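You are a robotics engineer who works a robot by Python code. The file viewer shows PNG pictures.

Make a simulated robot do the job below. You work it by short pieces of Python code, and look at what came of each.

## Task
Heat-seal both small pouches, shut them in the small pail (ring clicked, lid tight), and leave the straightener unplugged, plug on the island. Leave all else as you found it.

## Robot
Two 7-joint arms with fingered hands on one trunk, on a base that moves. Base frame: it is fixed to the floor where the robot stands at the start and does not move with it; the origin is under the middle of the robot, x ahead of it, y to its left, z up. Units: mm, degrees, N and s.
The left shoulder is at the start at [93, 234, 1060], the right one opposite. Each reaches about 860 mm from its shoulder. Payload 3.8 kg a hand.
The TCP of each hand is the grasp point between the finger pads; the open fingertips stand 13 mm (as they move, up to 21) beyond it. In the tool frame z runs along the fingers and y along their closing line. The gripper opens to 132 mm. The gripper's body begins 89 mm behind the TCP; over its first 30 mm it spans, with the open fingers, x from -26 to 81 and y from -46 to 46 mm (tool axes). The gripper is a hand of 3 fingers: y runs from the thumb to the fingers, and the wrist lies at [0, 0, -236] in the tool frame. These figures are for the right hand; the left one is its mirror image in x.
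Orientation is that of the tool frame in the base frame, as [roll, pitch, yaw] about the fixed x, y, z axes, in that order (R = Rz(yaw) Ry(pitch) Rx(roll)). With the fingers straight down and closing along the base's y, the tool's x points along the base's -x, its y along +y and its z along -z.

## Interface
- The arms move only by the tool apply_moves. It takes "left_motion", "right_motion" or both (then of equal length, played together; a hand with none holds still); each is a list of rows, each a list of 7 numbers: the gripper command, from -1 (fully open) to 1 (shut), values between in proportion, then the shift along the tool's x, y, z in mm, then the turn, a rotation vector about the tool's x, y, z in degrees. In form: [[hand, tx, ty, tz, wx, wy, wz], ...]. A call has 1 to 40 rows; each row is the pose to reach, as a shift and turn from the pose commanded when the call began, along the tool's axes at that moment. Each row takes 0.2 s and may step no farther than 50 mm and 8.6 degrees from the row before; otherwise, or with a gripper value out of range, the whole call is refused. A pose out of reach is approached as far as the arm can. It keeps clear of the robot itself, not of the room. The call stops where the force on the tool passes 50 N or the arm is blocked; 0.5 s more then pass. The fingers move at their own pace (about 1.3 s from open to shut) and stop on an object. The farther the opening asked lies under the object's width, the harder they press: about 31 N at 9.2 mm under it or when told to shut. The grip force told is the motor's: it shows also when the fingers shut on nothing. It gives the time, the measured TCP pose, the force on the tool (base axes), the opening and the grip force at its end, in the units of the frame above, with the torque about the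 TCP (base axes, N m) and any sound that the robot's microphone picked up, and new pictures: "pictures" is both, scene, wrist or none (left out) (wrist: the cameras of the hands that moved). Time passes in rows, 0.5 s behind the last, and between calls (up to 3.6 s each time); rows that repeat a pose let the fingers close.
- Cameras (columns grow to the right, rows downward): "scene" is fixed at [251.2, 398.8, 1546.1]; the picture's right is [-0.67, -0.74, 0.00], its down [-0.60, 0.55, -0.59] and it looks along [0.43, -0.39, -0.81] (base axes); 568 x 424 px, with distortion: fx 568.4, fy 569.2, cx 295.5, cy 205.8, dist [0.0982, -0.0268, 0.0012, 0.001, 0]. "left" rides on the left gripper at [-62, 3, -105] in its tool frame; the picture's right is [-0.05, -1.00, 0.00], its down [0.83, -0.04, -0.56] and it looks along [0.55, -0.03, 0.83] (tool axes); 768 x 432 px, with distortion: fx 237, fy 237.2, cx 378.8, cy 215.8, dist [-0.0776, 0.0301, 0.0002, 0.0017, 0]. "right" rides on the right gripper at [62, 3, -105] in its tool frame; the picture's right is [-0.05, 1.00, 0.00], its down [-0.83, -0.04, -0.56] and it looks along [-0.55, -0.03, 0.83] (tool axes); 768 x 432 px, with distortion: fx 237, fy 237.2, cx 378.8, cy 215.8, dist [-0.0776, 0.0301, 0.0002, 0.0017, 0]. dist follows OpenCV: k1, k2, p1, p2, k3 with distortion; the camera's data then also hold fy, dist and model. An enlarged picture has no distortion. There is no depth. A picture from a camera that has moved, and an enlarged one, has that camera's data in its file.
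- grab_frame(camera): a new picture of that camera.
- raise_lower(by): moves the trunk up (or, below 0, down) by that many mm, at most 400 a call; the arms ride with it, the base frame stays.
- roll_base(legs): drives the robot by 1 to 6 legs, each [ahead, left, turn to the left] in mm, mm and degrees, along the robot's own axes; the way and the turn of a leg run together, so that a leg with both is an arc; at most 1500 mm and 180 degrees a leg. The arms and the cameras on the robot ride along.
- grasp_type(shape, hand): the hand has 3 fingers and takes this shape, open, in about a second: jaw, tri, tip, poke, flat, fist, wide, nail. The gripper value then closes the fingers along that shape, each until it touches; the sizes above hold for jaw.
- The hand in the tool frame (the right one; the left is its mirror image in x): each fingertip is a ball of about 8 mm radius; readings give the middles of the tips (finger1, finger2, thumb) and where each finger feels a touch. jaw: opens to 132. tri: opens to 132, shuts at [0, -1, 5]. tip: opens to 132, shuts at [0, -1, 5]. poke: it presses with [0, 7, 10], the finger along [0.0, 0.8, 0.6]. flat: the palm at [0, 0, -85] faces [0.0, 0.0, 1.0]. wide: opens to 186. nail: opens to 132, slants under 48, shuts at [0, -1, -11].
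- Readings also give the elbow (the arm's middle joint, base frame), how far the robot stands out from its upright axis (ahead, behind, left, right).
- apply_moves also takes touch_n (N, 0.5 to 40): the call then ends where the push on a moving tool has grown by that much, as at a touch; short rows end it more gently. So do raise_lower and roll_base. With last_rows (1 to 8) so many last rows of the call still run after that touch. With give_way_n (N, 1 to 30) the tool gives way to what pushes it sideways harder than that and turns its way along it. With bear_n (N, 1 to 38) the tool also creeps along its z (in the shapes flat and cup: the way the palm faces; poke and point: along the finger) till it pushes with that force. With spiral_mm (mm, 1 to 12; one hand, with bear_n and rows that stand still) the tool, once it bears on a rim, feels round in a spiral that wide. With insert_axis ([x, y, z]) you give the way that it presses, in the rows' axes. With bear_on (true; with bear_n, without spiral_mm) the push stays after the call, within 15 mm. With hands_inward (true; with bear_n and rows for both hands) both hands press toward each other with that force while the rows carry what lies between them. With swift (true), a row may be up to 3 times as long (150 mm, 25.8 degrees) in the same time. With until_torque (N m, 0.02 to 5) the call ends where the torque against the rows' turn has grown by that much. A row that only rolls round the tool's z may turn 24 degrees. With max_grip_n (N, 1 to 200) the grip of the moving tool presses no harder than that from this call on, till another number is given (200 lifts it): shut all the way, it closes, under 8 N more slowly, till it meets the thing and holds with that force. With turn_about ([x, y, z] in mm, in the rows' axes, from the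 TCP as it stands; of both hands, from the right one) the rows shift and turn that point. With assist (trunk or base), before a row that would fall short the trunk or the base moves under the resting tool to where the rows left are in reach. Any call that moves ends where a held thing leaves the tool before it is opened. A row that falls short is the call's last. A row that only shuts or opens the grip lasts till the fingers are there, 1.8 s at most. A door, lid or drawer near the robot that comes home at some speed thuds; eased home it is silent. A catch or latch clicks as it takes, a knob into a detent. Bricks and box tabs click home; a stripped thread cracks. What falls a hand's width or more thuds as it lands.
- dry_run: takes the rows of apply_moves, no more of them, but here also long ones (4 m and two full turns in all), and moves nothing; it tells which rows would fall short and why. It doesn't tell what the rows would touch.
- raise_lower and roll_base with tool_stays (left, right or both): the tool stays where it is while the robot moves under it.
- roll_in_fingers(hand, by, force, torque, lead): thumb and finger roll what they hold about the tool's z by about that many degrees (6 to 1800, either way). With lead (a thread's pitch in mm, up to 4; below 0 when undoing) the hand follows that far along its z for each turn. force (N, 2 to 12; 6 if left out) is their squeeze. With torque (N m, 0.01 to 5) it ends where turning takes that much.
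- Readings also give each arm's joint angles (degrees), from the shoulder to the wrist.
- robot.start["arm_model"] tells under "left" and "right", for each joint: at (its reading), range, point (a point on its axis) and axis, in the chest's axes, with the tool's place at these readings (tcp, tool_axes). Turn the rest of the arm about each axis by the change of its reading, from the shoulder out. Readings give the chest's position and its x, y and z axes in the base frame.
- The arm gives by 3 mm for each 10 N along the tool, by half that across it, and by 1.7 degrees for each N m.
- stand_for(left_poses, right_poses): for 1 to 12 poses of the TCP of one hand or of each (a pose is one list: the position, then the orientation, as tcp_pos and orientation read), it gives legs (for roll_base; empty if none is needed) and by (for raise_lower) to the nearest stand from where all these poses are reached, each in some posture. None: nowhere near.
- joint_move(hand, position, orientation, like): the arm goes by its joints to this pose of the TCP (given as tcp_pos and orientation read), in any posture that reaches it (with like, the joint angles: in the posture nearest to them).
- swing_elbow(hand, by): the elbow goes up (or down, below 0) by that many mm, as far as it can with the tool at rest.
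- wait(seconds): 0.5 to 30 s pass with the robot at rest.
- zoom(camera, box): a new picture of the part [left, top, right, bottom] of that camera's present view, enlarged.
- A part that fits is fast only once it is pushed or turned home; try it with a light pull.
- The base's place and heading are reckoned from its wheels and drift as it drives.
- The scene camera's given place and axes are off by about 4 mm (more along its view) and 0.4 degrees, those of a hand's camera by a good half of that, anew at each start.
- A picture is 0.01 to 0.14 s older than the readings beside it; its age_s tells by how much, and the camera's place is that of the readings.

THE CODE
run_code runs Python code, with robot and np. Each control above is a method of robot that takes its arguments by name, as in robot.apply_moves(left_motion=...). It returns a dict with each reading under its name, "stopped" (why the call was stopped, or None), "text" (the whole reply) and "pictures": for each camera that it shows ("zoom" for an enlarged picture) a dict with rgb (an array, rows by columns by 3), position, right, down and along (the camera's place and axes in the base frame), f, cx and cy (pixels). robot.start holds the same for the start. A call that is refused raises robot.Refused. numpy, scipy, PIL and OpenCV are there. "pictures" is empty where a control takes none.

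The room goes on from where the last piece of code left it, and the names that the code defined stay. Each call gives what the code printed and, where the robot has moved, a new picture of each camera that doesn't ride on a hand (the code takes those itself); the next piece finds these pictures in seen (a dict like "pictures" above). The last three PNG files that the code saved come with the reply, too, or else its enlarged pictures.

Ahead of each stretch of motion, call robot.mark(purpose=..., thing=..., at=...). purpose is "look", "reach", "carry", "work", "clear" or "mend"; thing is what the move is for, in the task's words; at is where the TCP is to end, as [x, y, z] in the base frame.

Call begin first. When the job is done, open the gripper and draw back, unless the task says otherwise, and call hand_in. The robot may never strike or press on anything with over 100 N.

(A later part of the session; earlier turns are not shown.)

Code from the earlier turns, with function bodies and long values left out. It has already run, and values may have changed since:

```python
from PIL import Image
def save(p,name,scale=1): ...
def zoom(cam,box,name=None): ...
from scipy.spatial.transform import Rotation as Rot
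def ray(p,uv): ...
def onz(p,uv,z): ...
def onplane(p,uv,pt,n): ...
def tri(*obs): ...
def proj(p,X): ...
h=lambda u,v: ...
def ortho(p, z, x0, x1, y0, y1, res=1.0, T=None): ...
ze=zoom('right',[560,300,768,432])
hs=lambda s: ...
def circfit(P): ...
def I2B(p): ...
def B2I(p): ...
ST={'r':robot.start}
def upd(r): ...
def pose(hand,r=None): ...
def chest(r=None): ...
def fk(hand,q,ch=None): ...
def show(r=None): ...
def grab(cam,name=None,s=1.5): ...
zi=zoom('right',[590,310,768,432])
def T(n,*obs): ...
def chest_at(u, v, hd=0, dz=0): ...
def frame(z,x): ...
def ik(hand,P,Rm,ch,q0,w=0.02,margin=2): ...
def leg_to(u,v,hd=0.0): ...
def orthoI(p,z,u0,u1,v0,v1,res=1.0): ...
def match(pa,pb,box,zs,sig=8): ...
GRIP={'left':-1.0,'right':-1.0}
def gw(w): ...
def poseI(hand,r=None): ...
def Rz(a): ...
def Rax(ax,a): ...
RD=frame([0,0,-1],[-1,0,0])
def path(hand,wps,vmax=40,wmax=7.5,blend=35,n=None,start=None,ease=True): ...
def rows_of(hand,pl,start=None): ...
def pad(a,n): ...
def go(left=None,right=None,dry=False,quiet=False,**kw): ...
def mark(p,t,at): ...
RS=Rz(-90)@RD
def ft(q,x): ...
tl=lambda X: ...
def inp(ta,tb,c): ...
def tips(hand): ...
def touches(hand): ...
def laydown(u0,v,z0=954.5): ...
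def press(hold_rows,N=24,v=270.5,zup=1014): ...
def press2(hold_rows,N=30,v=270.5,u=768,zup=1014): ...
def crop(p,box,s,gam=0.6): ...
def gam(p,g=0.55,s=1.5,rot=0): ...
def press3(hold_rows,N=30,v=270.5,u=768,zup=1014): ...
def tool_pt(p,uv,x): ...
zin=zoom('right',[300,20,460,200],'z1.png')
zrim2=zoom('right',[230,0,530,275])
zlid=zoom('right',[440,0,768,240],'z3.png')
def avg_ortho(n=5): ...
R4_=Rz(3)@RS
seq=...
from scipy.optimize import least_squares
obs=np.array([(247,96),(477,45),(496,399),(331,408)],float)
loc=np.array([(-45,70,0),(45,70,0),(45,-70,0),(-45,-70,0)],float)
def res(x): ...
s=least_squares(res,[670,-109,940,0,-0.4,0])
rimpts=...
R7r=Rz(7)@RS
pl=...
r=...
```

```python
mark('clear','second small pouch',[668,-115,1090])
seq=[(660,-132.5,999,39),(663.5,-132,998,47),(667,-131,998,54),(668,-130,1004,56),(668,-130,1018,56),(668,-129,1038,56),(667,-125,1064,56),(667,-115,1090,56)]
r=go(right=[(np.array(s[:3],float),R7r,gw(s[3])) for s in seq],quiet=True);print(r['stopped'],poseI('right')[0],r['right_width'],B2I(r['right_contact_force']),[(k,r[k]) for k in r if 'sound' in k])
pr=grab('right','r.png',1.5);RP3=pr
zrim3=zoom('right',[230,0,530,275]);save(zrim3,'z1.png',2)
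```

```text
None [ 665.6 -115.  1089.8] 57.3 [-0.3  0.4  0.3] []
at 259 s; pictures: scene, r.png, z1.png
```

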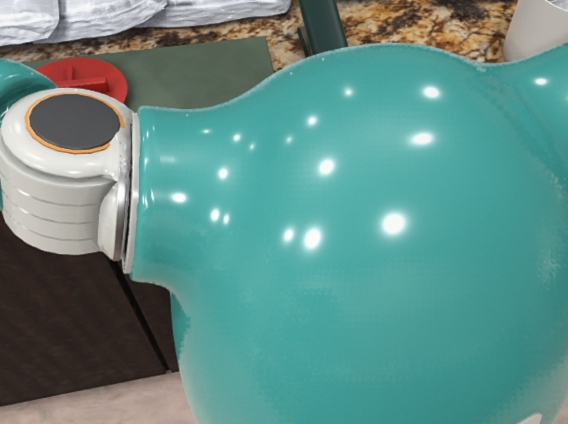

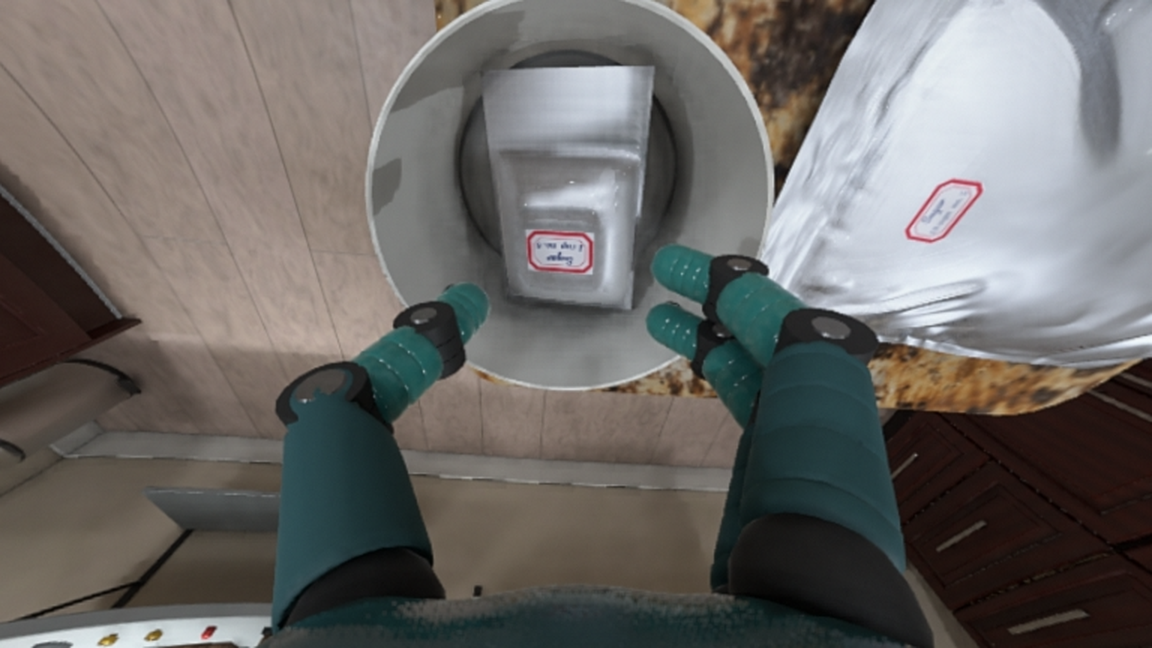

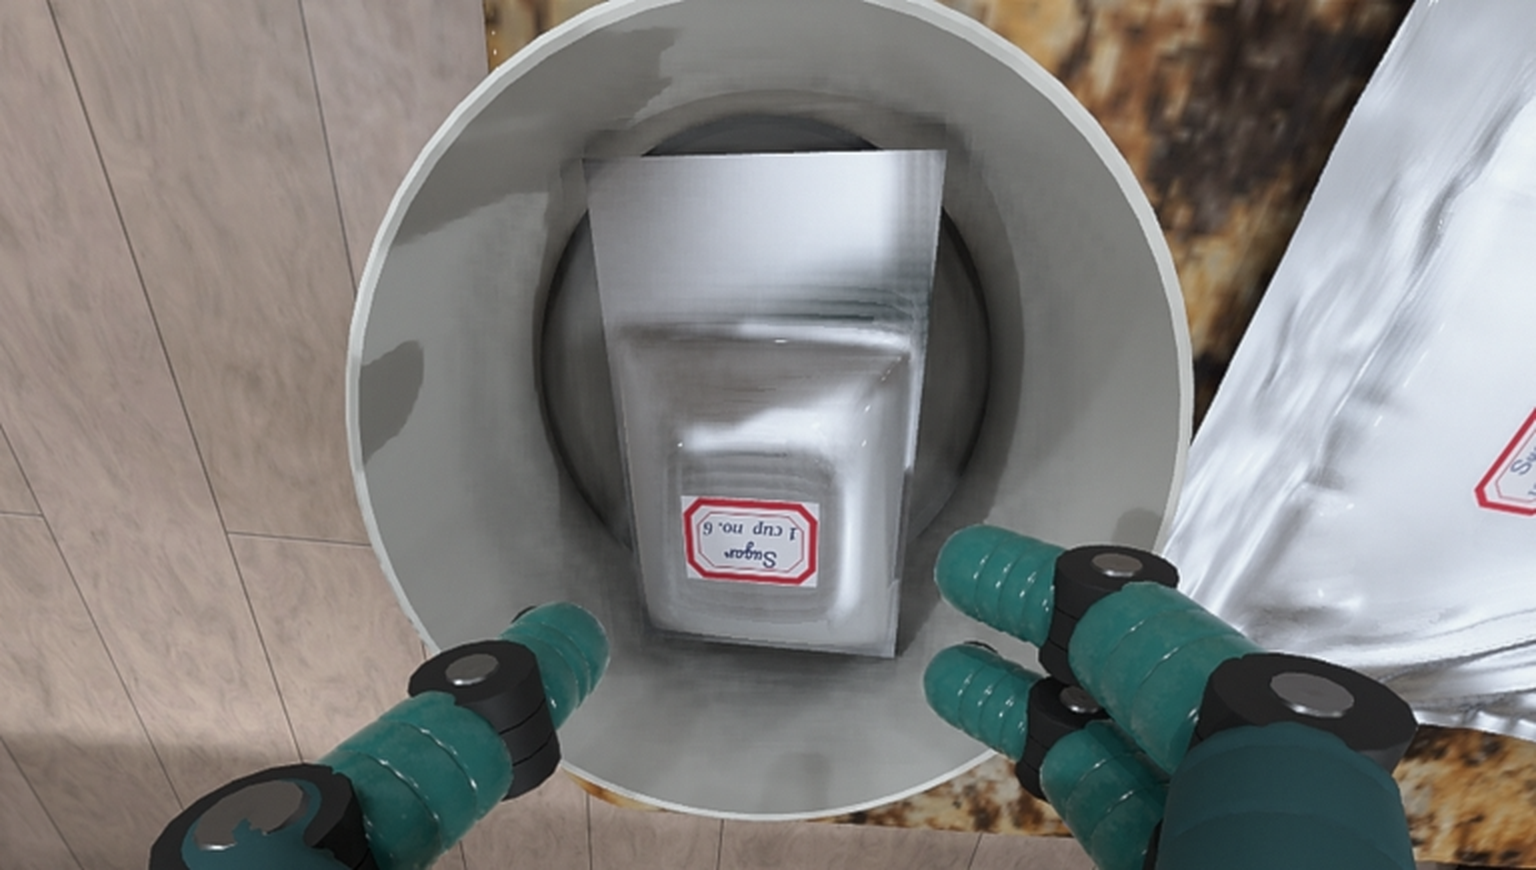

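```python
zR=zoom('left',[170,70,350,230]);save(zR,'z1.png',2)
zL=zoom('left',[320,85,470,225]);save(zL,'z2.png',2)
save(zlid,'z3.png',2)
```

```text
at 259 s; pictures: z1.png, z2.png, z3.png
```

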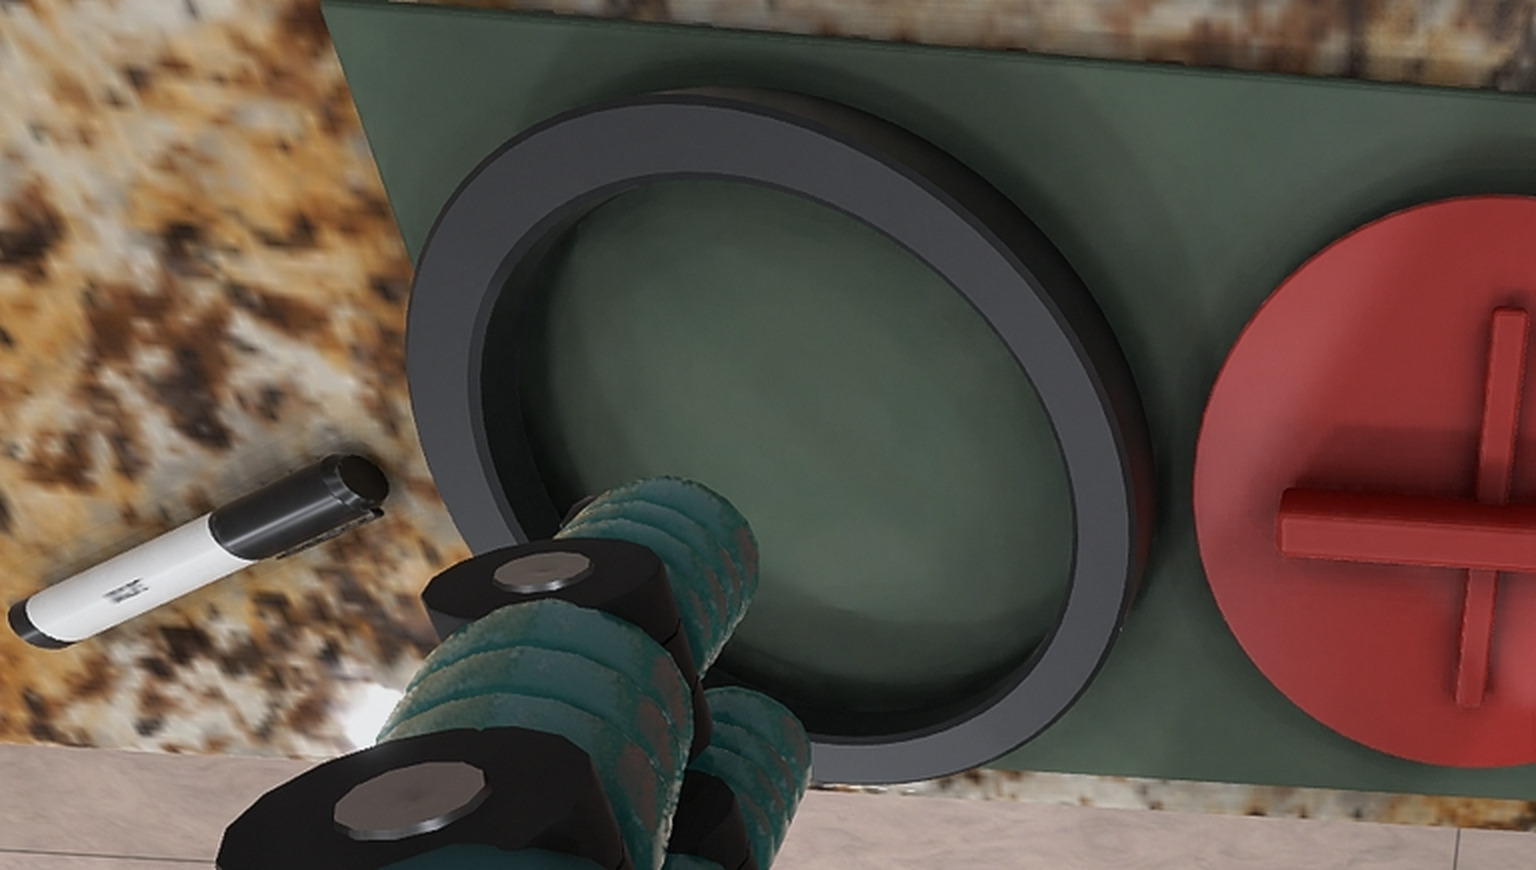

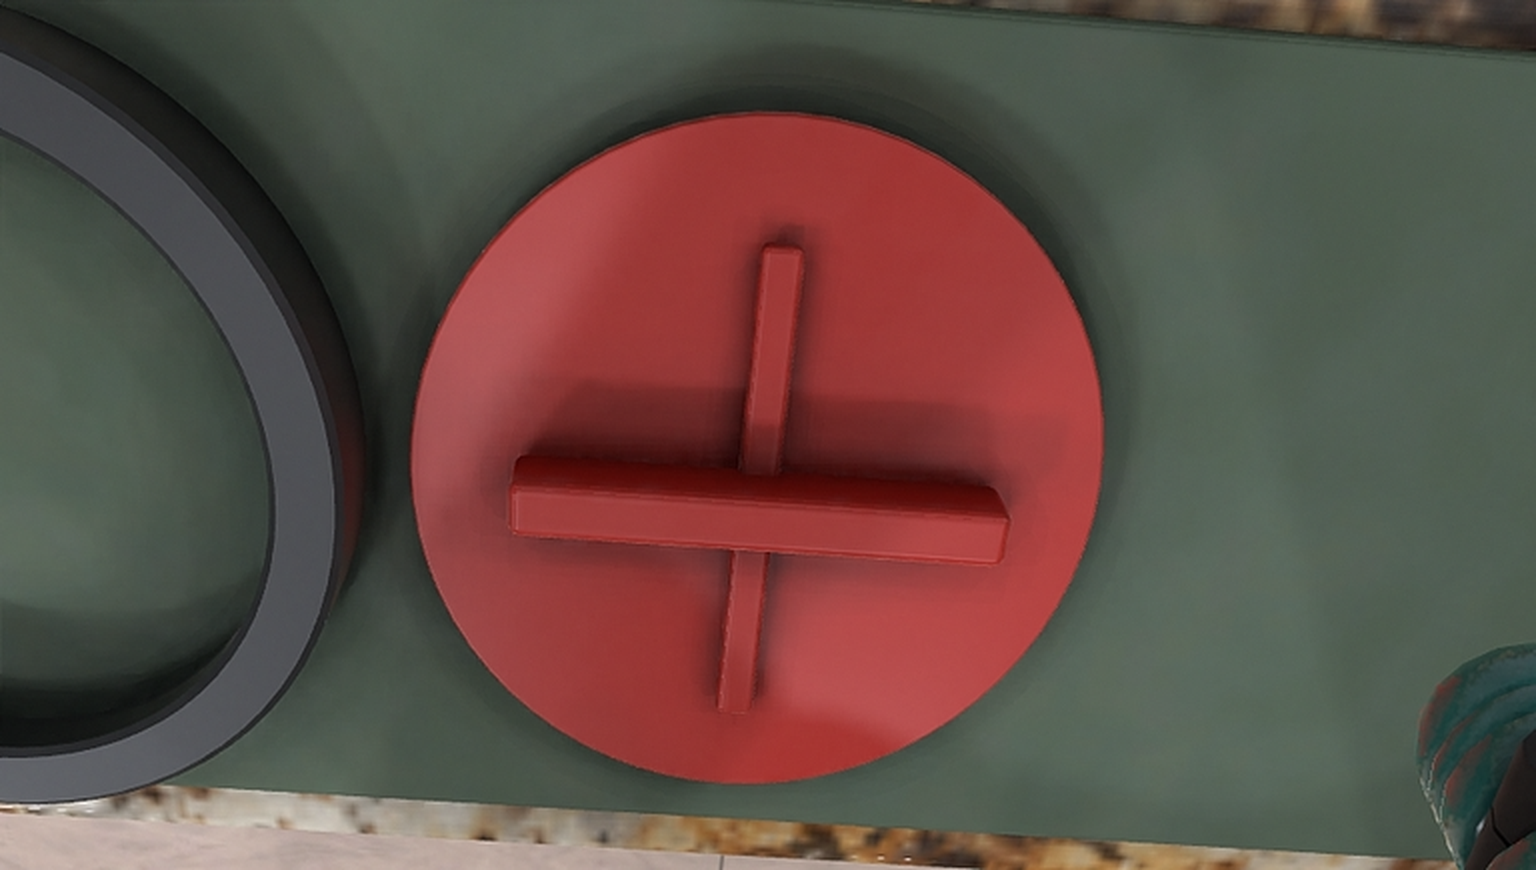

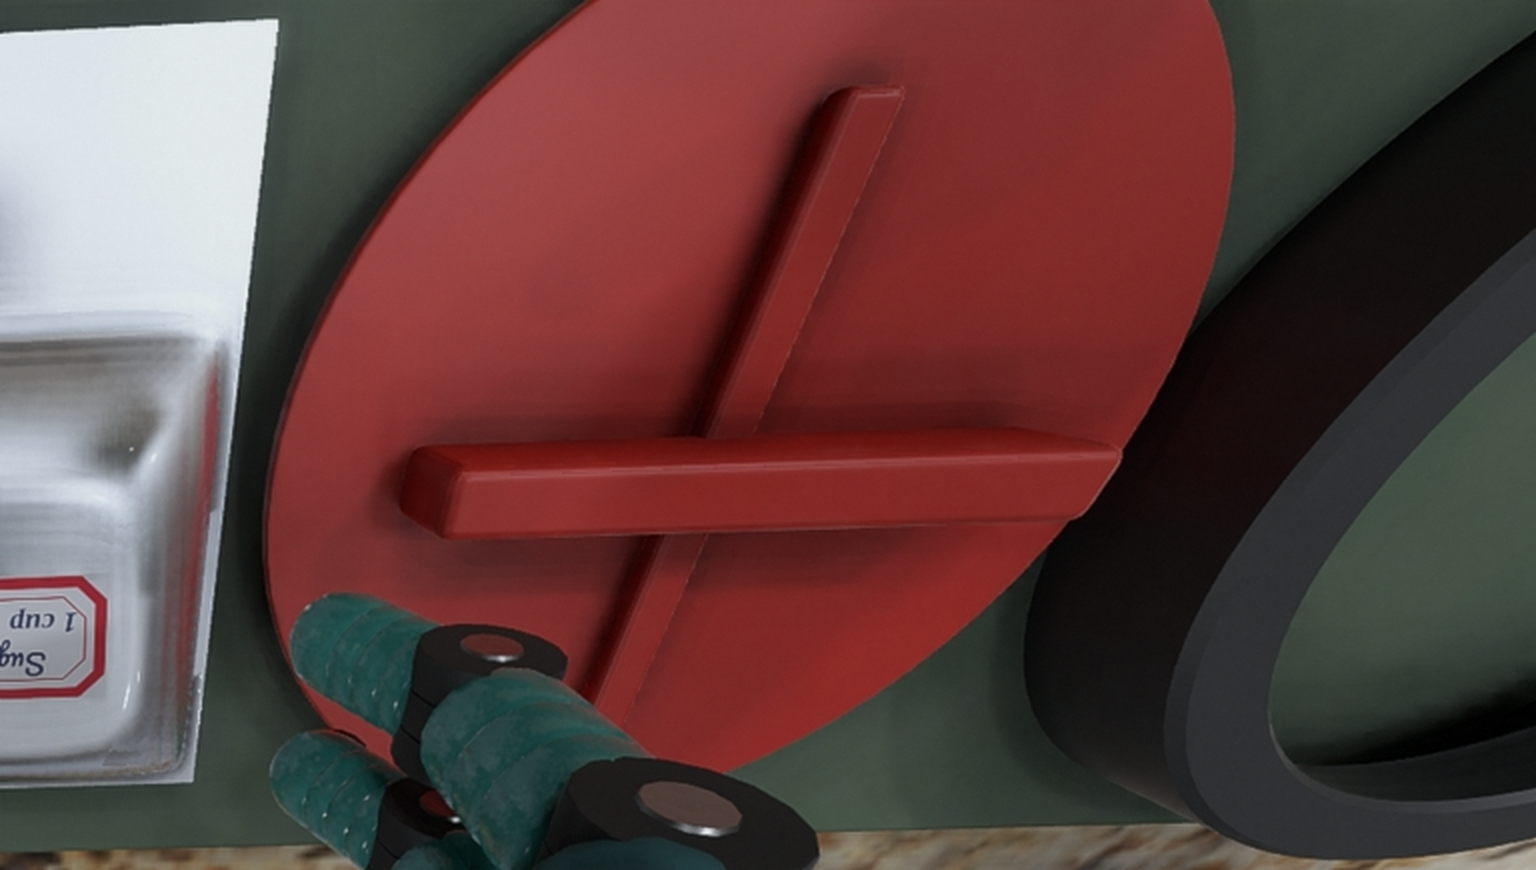

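```python
T('bar R near',(zL,h(1002,561)),(zlid,h(455,472)));T('bar R far',(zL,h(1010,517)),(zlid,h(443,536)))
T('bar L near',(zL,h(511,533)),(zlid,h(1121,452)));T('bar L far',(zL,h(512,485)),(zlid,h(1083,516)))
T('rib near L',(zL,h(719,710)),(zlid,h(903,88)));T('rib near R',(zL,h(752,711)),(zlid,h(850,88)))
def circ3(obs,x0,fixr=None):
    def res(x):
        out=[]
        for p,pts in obs:
            for uv in pts:
                Q=B2I(onz(p,h(*uv),x[2]));out.append(np.hypot(Q[0]-x[0],Q[1]-x[1])-(fixr or x[3]))
        return out
    s=least_squares(res,x0);return np.round(s.x,1),np.round(np.abs(s.fun).max(),2)
lidL=[(770,114),(650,131),(550,188),(470,276),(422,380),(413,470),(440,575),(510,680),(620,760),(740,783),(860,765),(970,703),(1055,605),(1098,490),(1100,380),(1065,280),(990,192),(880,132)]
lidR=[(590,2),(480,104),(380,230),(310,360),(272,480),(270,570),(1210,3),(1235,120),(1218,270),(1170,380),(1040,560),(940,645),(840,713),(735,770)]
print('lid',circ3([(zL,lidL),(zlid,lidR)],[717,675,934,84]))
rinL=[(700,172),(600,188),(520,240),(475,330),(470,400),(490,480),(800,193),(900,244),(990,330),(1055,440),(1077,540),(1060,630),(1010,700),(930,738),(850,744)]
rinR=[(1530,345),(1430,435),(1340,535),(1285,630),(1268,710),(1290,765),(1350,795),(1440,802),(1530,790)]
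print('ring inner top',circ3([(zR,rinL),(zlid,rinR)],[715,875,958,76]))
routL=[(700,104),(600,113),(500,160),(440,235),(410,340),(415,440),(450,520),(800,122),(900,172),(1000,262),(1080,380),(1125,510),(1120,610),(1080,700),(1000,758),(900,783)]
routR=[(1530,262),(1420,365),(1310,480),(1230,590),(1190,690),(1190,770),(1240,832),(1330,857),(1450,856)]
print('ring outer top',circ3([(zR,routL),(zlid,routR)],[715,875,958,93]))
rbL=[(760,88),(840,105),(930,155),(1020,235),(1090,325),(1140,430),(1155,510)]
rbR=[(1530,38),(1420,125),(1310,222),(1215,312),(1040,570),(1025,650),(1040,720)]
for zz in (918.2,922):
    print('ring foot',zz,circfit([B2I(onz(zR,h(*uv),zz)) for uv in rbL]+[B2I(onz(zlid,h(*uv),zz)) for uv in rbR])[:2])
a=np.array(zR['rgb']).astype(float)/255;Image.fromarray((a**0.45*255).astype(np.uint8)).resize((1536,870),Image.BICUBIC).save('z1.png')
a=np.array(zi['rgb']).astype(float)/255;Image.fromarray((a**0.45*255).astype(np.uint8)).resize((1536,870),Image.BICUBIC).save('z2.png')
a=np.array(ze['rgb']).astype(float)/255;Image.fromarray((a**0.55*255).astype(np.uint8)).resize((1536,870),Image.BICUBIC).save('z3.png')
```

```text
bar R near [709.  617.7 952.2] [1.4 1.4]
bar R far [720.4 618.  952.8] [1.4 1.4]
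bar L near [710.9 735.  952.5] [0.5 0.5]
bar L far [722.4 734.9 952.8] [1. 1.]
rib near L [657.1 681.2 937.9] [0.8 0.8]
rib near R [657.  672.5 938.1] [1.2 1.2]
lid (array([716.6, 675.9, 932.7,  84.8]), np.float64(2.48))
ring inner top (array([718.5, 870.8, 948.7,  78.9]), np.float64(2.9))
ring outer top (array([719.1, 870.3, 949.9,  93.5]), np.float64(1.84))
ring foot 918.2 (array([718.7, 872.2]), np.float64(95.62410210956334))
ring foot 922 (array([717., 871.]), np.float64(97.6250635302048))
at 259 s; pictures: z1.png, z2.png, z3.png
```

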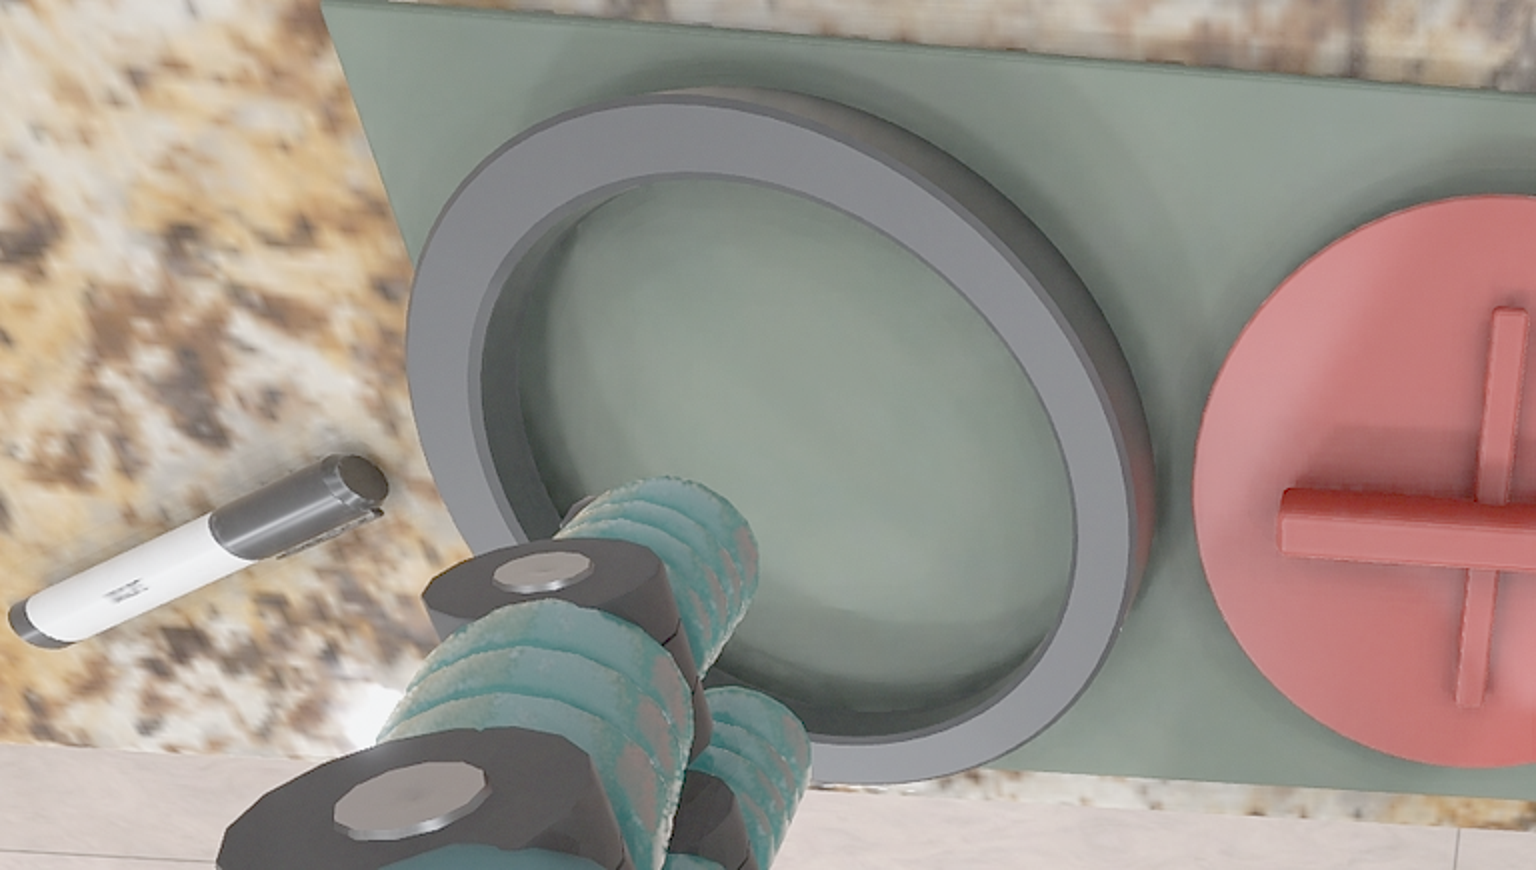

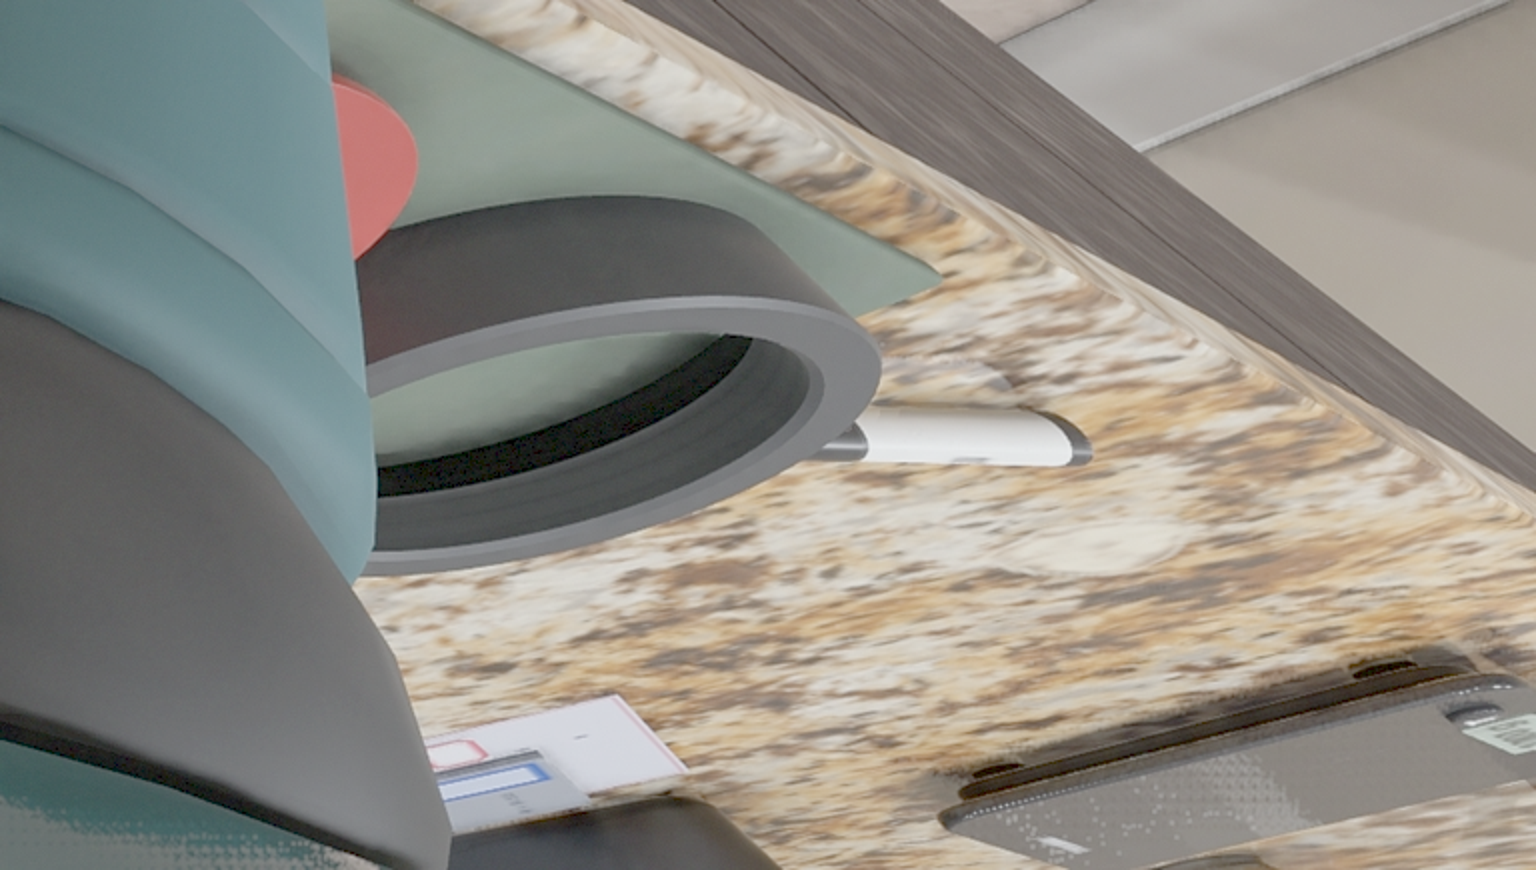

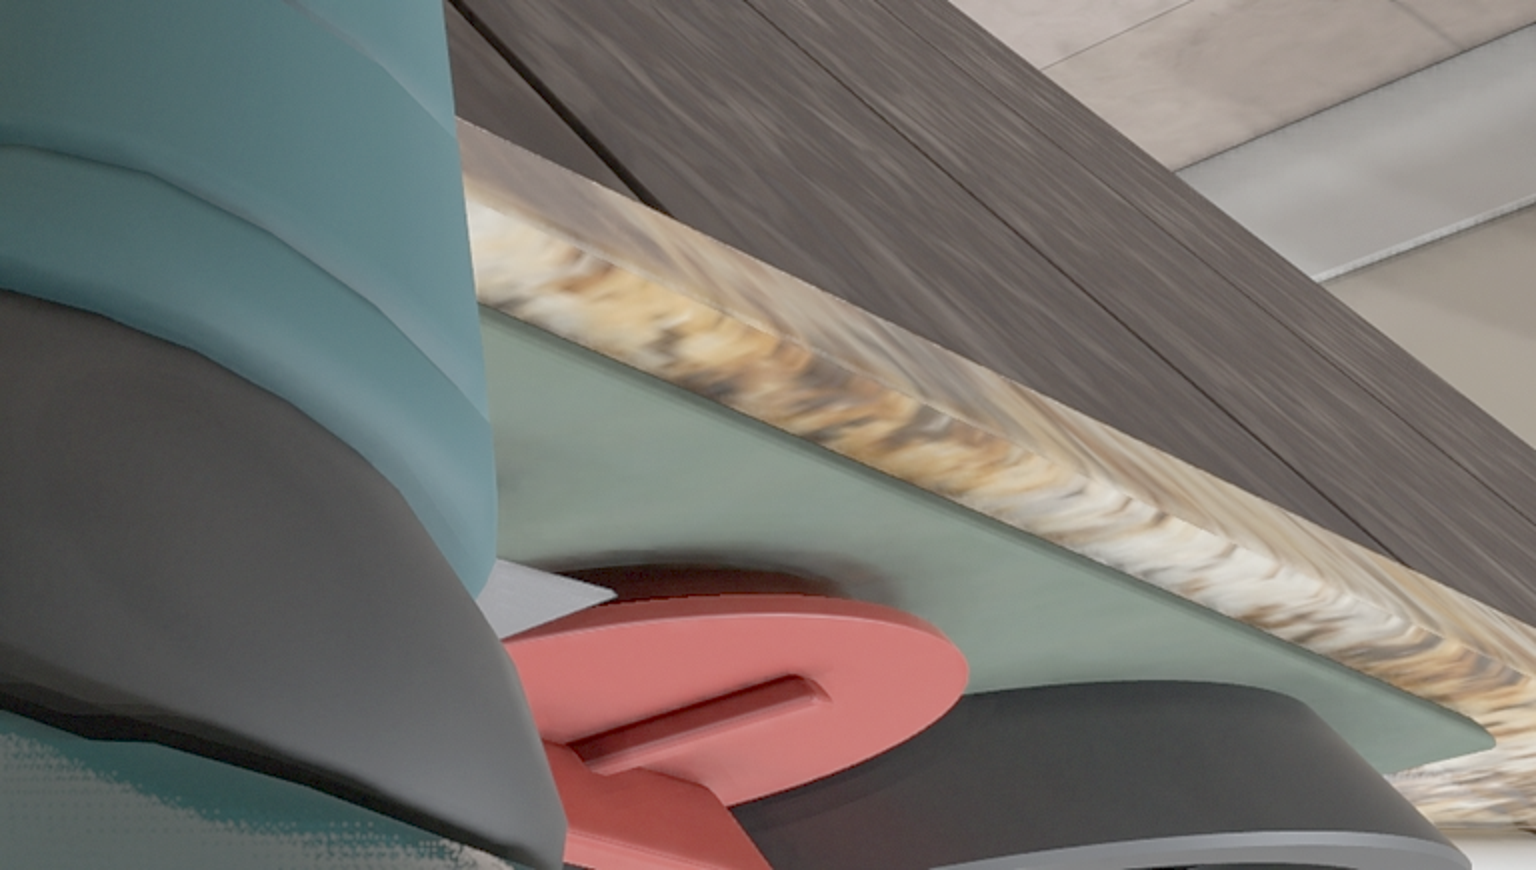

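```python
mark('reach','straightener heat key, to set it back',[687,309,985])
RK=Rz(38)@RS
pl=path('right',[((675,100,1085),Rz(20)@RS,gw(80)),((686,300,1040),RK,gw(100)),((687,309,1000),RK,gw(100))],vmax=42,blend=40)
r=go(right=pl)
zk1=zoom('right',[220,130,340,240],'z1.png')
print(tips('right'))
```

```text
t 262.2 stopped: None
left I [ 781.6  704.1 1168.8] x [-1.0, -0.0, -0.01] y [-0.0, 1.0, -0.0] z [0.01, -0.0, -1.0] F [-0.3 -0.2 -0.1] T [-0.04, 0.0, 0.02] w 132.2 g 0.0 q [93.0, 70.7, -51.9, 76.5, -84.2, 115.5, -60.4] elb [ 533.1  808.3 1270.3]
right I [ 690.5  308.7 1000.8] x [-0.61, 0.79, 0.0] y [0.79, 0.61, -0.0] z [-0.0, 0.0, -1.0] F [-0.6  0.9 -1.1] T [0.02, 0.01, 0.01] w 97.2 g 0.1 q [90.5, 39.8, -65.0, 104.1, 92.3, -96.4, 45.3] elb [ 624.3   19.4 1203.6]
base [289. 348.] -0.3 trunk [-481.0, 0.0]
   right joints allow a turn about the tool's z of : [130.0, -210.0]
[[728.5 353.7 995.4]
 [742.7 334.1 995. ]
 [643.9 272.4 997.1]]
at 262 s; pictures: scene, z1.png
```

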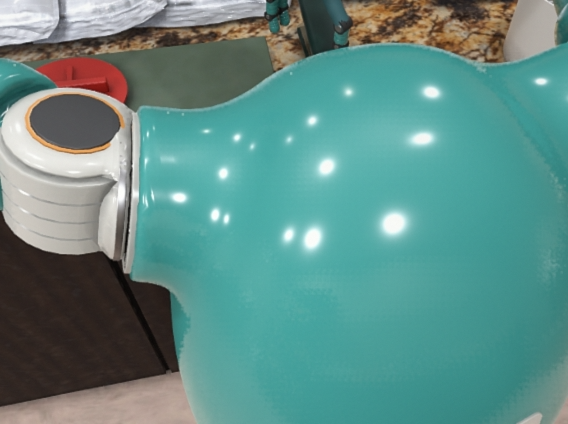

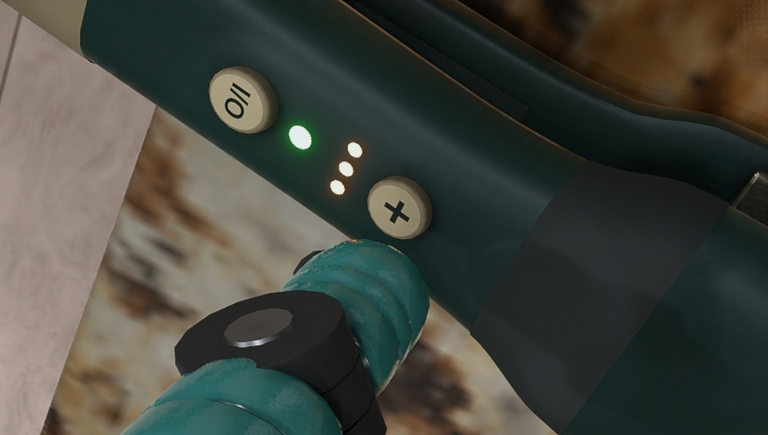

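```python
K=B2I(onz(zk1,(397,211),971.5));print(K)
P,_=poseI('right');th=tips('right')[2];off=P-th;print(off)
Pk=K+[0.5,0,0]+off;Pk[2]=971.5+8+off[2];print(Pk)
mark('work','straightener heat key, to set it back',Pk)
def tap():
    rows=[(Pk+[0,0,d],RK,gw(100)) for d in (9,4,0,-4,-8,-12,-16,-20,-23)]
    rows+=[(Pk+[0,0,-15],RK,gw(100)),(Pk+[0,0,-6],RK,gw(100))]
    r=go(right=rows,touch_n=5,last_rows=2,quiet=True);print(r['time_s'],r['stopped'],poseI('right')[0],B2I(r['right_contact_force']),[(k,r[k]) for k in r if 'sound' in k])
tap()
zk2=zoom('right',[220,130,340,240],'z1.png')
```

```text
[640.3 273.7 971.5]
[46.6 36.3  3.7]
[687.4 310.  983.2]
265.2 None [684.5 310.  989.2] [0.2 1.  0.4] []
at 265 s; pictures: scene, z1.png
```

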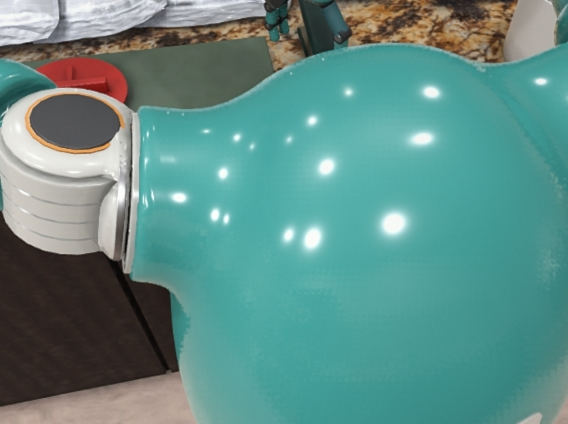

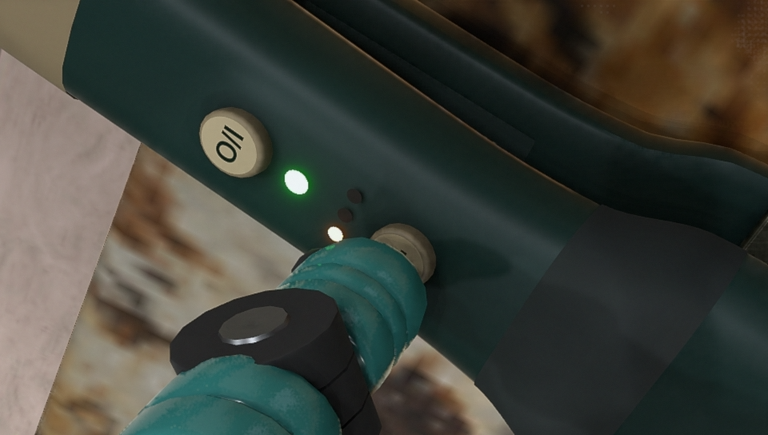

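```python
print({k:v for k,v in ST['r'].items() if k not in robot.start and k not in('text','pictures')}, ST['r']['text'][:400])
def tap():
    rows=[(Pk+[0,0,d],RK,gw(100)) for d in (2,-2,-6,-10,-14,-18,-22)]
    rows+=[(Pk+[0,0,-12],RK,gw(100)),(Pk+[0,0,4],RK,gw(100))]
    r=go(right=rows,touch_n=5,last_rows=2)
tap()
zk2=zoom('right',[220,130,340,240],'z1.png')
```

```text
{"right joints allow a turn about the tool's z of": [120.0, -210.0], 'a touch in row 8; it went on from row 10': '', 'heard': 'click, click'} time_s: 265.2
left_tcp_pos: [1032.9, 200.0, 1168.4]
left_orientation: [-179.8, 0.5, 149.2]
left_contact_force: [-0.5, -0.3, 0.0]
left_torque: [0.0, 0.04, -0.03]
left_width: 132.2
left_finger_force: 0.0
left_shape: jaw
left_fingertips: [[-11.9, 74.1, 5.4], [11.7, 73.6, 4.8], [-0.3, -75.4, 4.2]]
left_joint angles: [93.0, 70.8, -51.9, 76.5, -84.2, 115.5, -60.4]
left_elbow: [873.6, 417.5, 1270.3]
righ
t 268.2 stopped: None
left I [ 781.6  704.3 1168.6] x [-1.0, -0.0, -0.01] y [-0.0, 1.0, -0.0] z [0.01, -0.0, -1.0] F [-0.1  0.3  0.2] T [0.0, 0.01, 0.03] w 132.2 g 0.1 q [93.0, 70.8, -51.9, 76.5, -84.2, 115.5, -60.4] elb [ 533.1  808.3 1270.3]
right I [690.1 310.9 999.3] x [-0.61, 0.79, 0.0] y [0.79, 0.61, 0.0] z [0.0, 0.0, -1.0] F [-0.7  0.5 -0.5] T [-0.04, 0.0, -0.02] w 99.2 g 0.1 q [90.6, 39.9, -65.5, 104.7, 92.0, -95.8, 45.7] elb [ 626.4   20.2 1203.5]
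base [289. 348.] -0.3 trunk [-481.0, 0.0]
   right joints allow a turn about the tool's z of : [120.0, -210.0]
   a touch in row 7; it went on from row 8 : 
   heard : click, click
at 268 s; pictures: scene, z1.png
```

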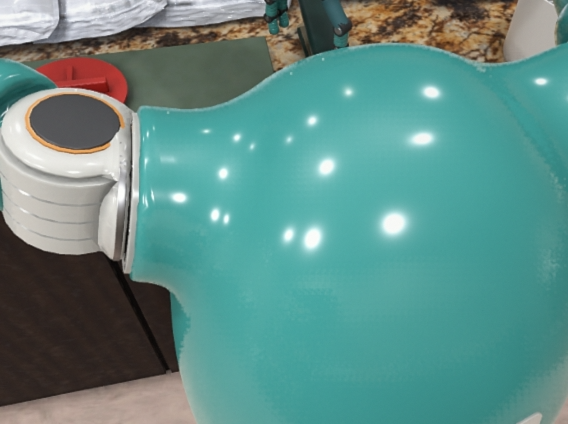

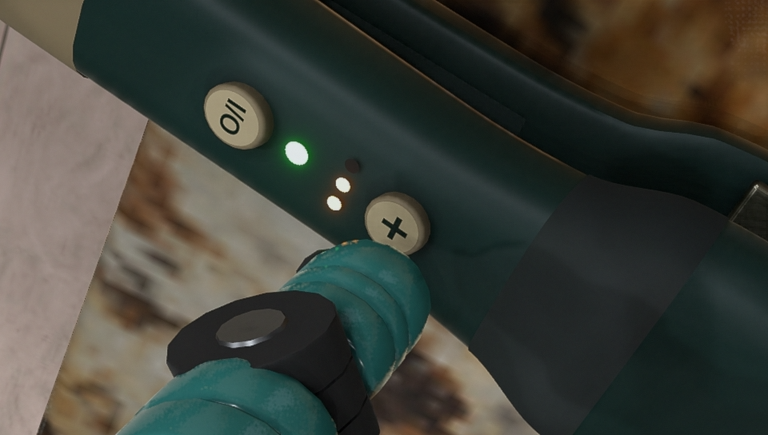

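```python
mark('reach','ring and lid',[719,957,945])
leg=leg_to(289,520,0);print(leg)
r=upd(robot.roll_base(legs=[leg]));show()
RS_=RS
pl_r=path('right',[((705,590,1030),Rz(-18)@RD,gw(120)),((716,676,1010),Rz(-1)@RD,-1.0)],vmax=30,blend=40)
pl_l=path('left',[((735,945,1060),RD,gw(70)),((719,957,1015),RD,gw(50))],vmax=30,blend=40,n=len(pl_r))
go(left=pl_l,right=pl_r,dry=True)
```

```text
[-0.5256311976946015, 171.97072486630933, 0.3499999999999973]
t 270.5 stopped: None
left I [ 777.6  873.5 1169.6] x [-1.0, -0.01, -0.01] y [-0.01, 1.0, -0.0] z [0.01, 0.0, -1.0] F [-0.7  0.3  0. ] T [-0.0, -0.01, 0.02] w 132.2 g 0.1 q [93.0, 70.8, -51.9, 76.5, -84.2, 115.5, -60.4] elb [ 527.   981.8 1271.4]
right I [687.3 480.8 999.5] x [-0.62, 0.79, 0.0] y [0.79, 0.62, 0.0] z [0.0, 0.0, -1.0] F [ 0.2 -0.8 -0.4] T [-0.01, -0.02, 0.03] w 99.2 g 0.1 q [90.5, 39.8, -65.5, 104.8, 91.9, -95.7, 45.8] elb [ 629.1  191.1 1206.1]
base [290.7 511.4] 0.4 trunk [-481.0, 1.0]
10 rows; DRY: every row is in reach
left fingertips at the last pose, as now bent (base frame): [[1158.0, 507.0, 1009.0], [1138.0, 519.0, 1009.0], [1071.0, 386.0, 1010.0]]
right fingertips at the last pose, as now bent (base frame): [[983.0, 266.0, 1004.0], [1003.0, 252.0, 1004.0], [931.0, 160.0, 1005.0]]
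at 270 s; pictures: scene
```

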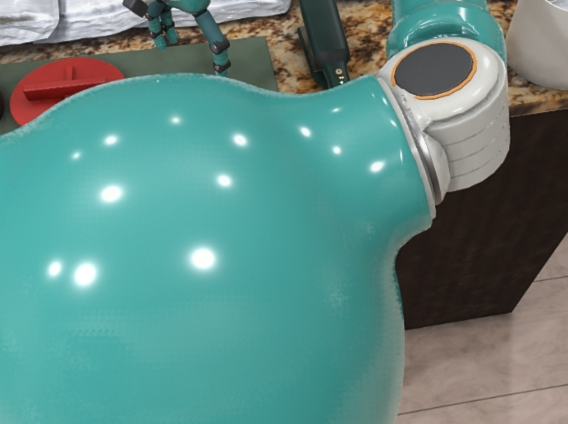

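```python
r=go(left=pl_l,right=pl_r)
pL=grab('left');pR=grab('right');save(pL,'l.png',2);save(pR,'r.png',2)
```

```text
t 272.9 stopped: None
left I [ 718.9  959.3 1013. ] x [-1.0, -0.0, 0.0] y [-0.0, 1.0, 0.0] z [-0.0, 0.0, -1.0] F [-0.3  0.7  0. ] T [0.03, 0.04, -0.01] w 48.4 g 0.0 q [75.0, 90.3, -63.6, 95.4, -80.0, 89.4, -67.1] elb [ 433.7 1047.4 1248.8]
right I [ 714.8  677.  1007.7] x [-1.0, 0.02, -0.01] y [0.02, 1.0, 0.01] z [0.01, 0.01, -1.0] F [-0.4  0.9 -0.4] T [0.03, 0.02, 0.01] w 130.4 g 0.0 q [103.2, 5.4, -66.7, 61.0, 88.8, -95.4, -12.3] elb [ 616.   396.  1216.8]
base [290.6 511.8] 0.4 trunk [-481.0, 1.0]
   left joints allow a turn about the tool's z of : [100.0, -240.0]
   right joints allow a turn about the tool's z of : [180.0, -160.0]
at 273 s; pictures: scene, l.png, r.png
```

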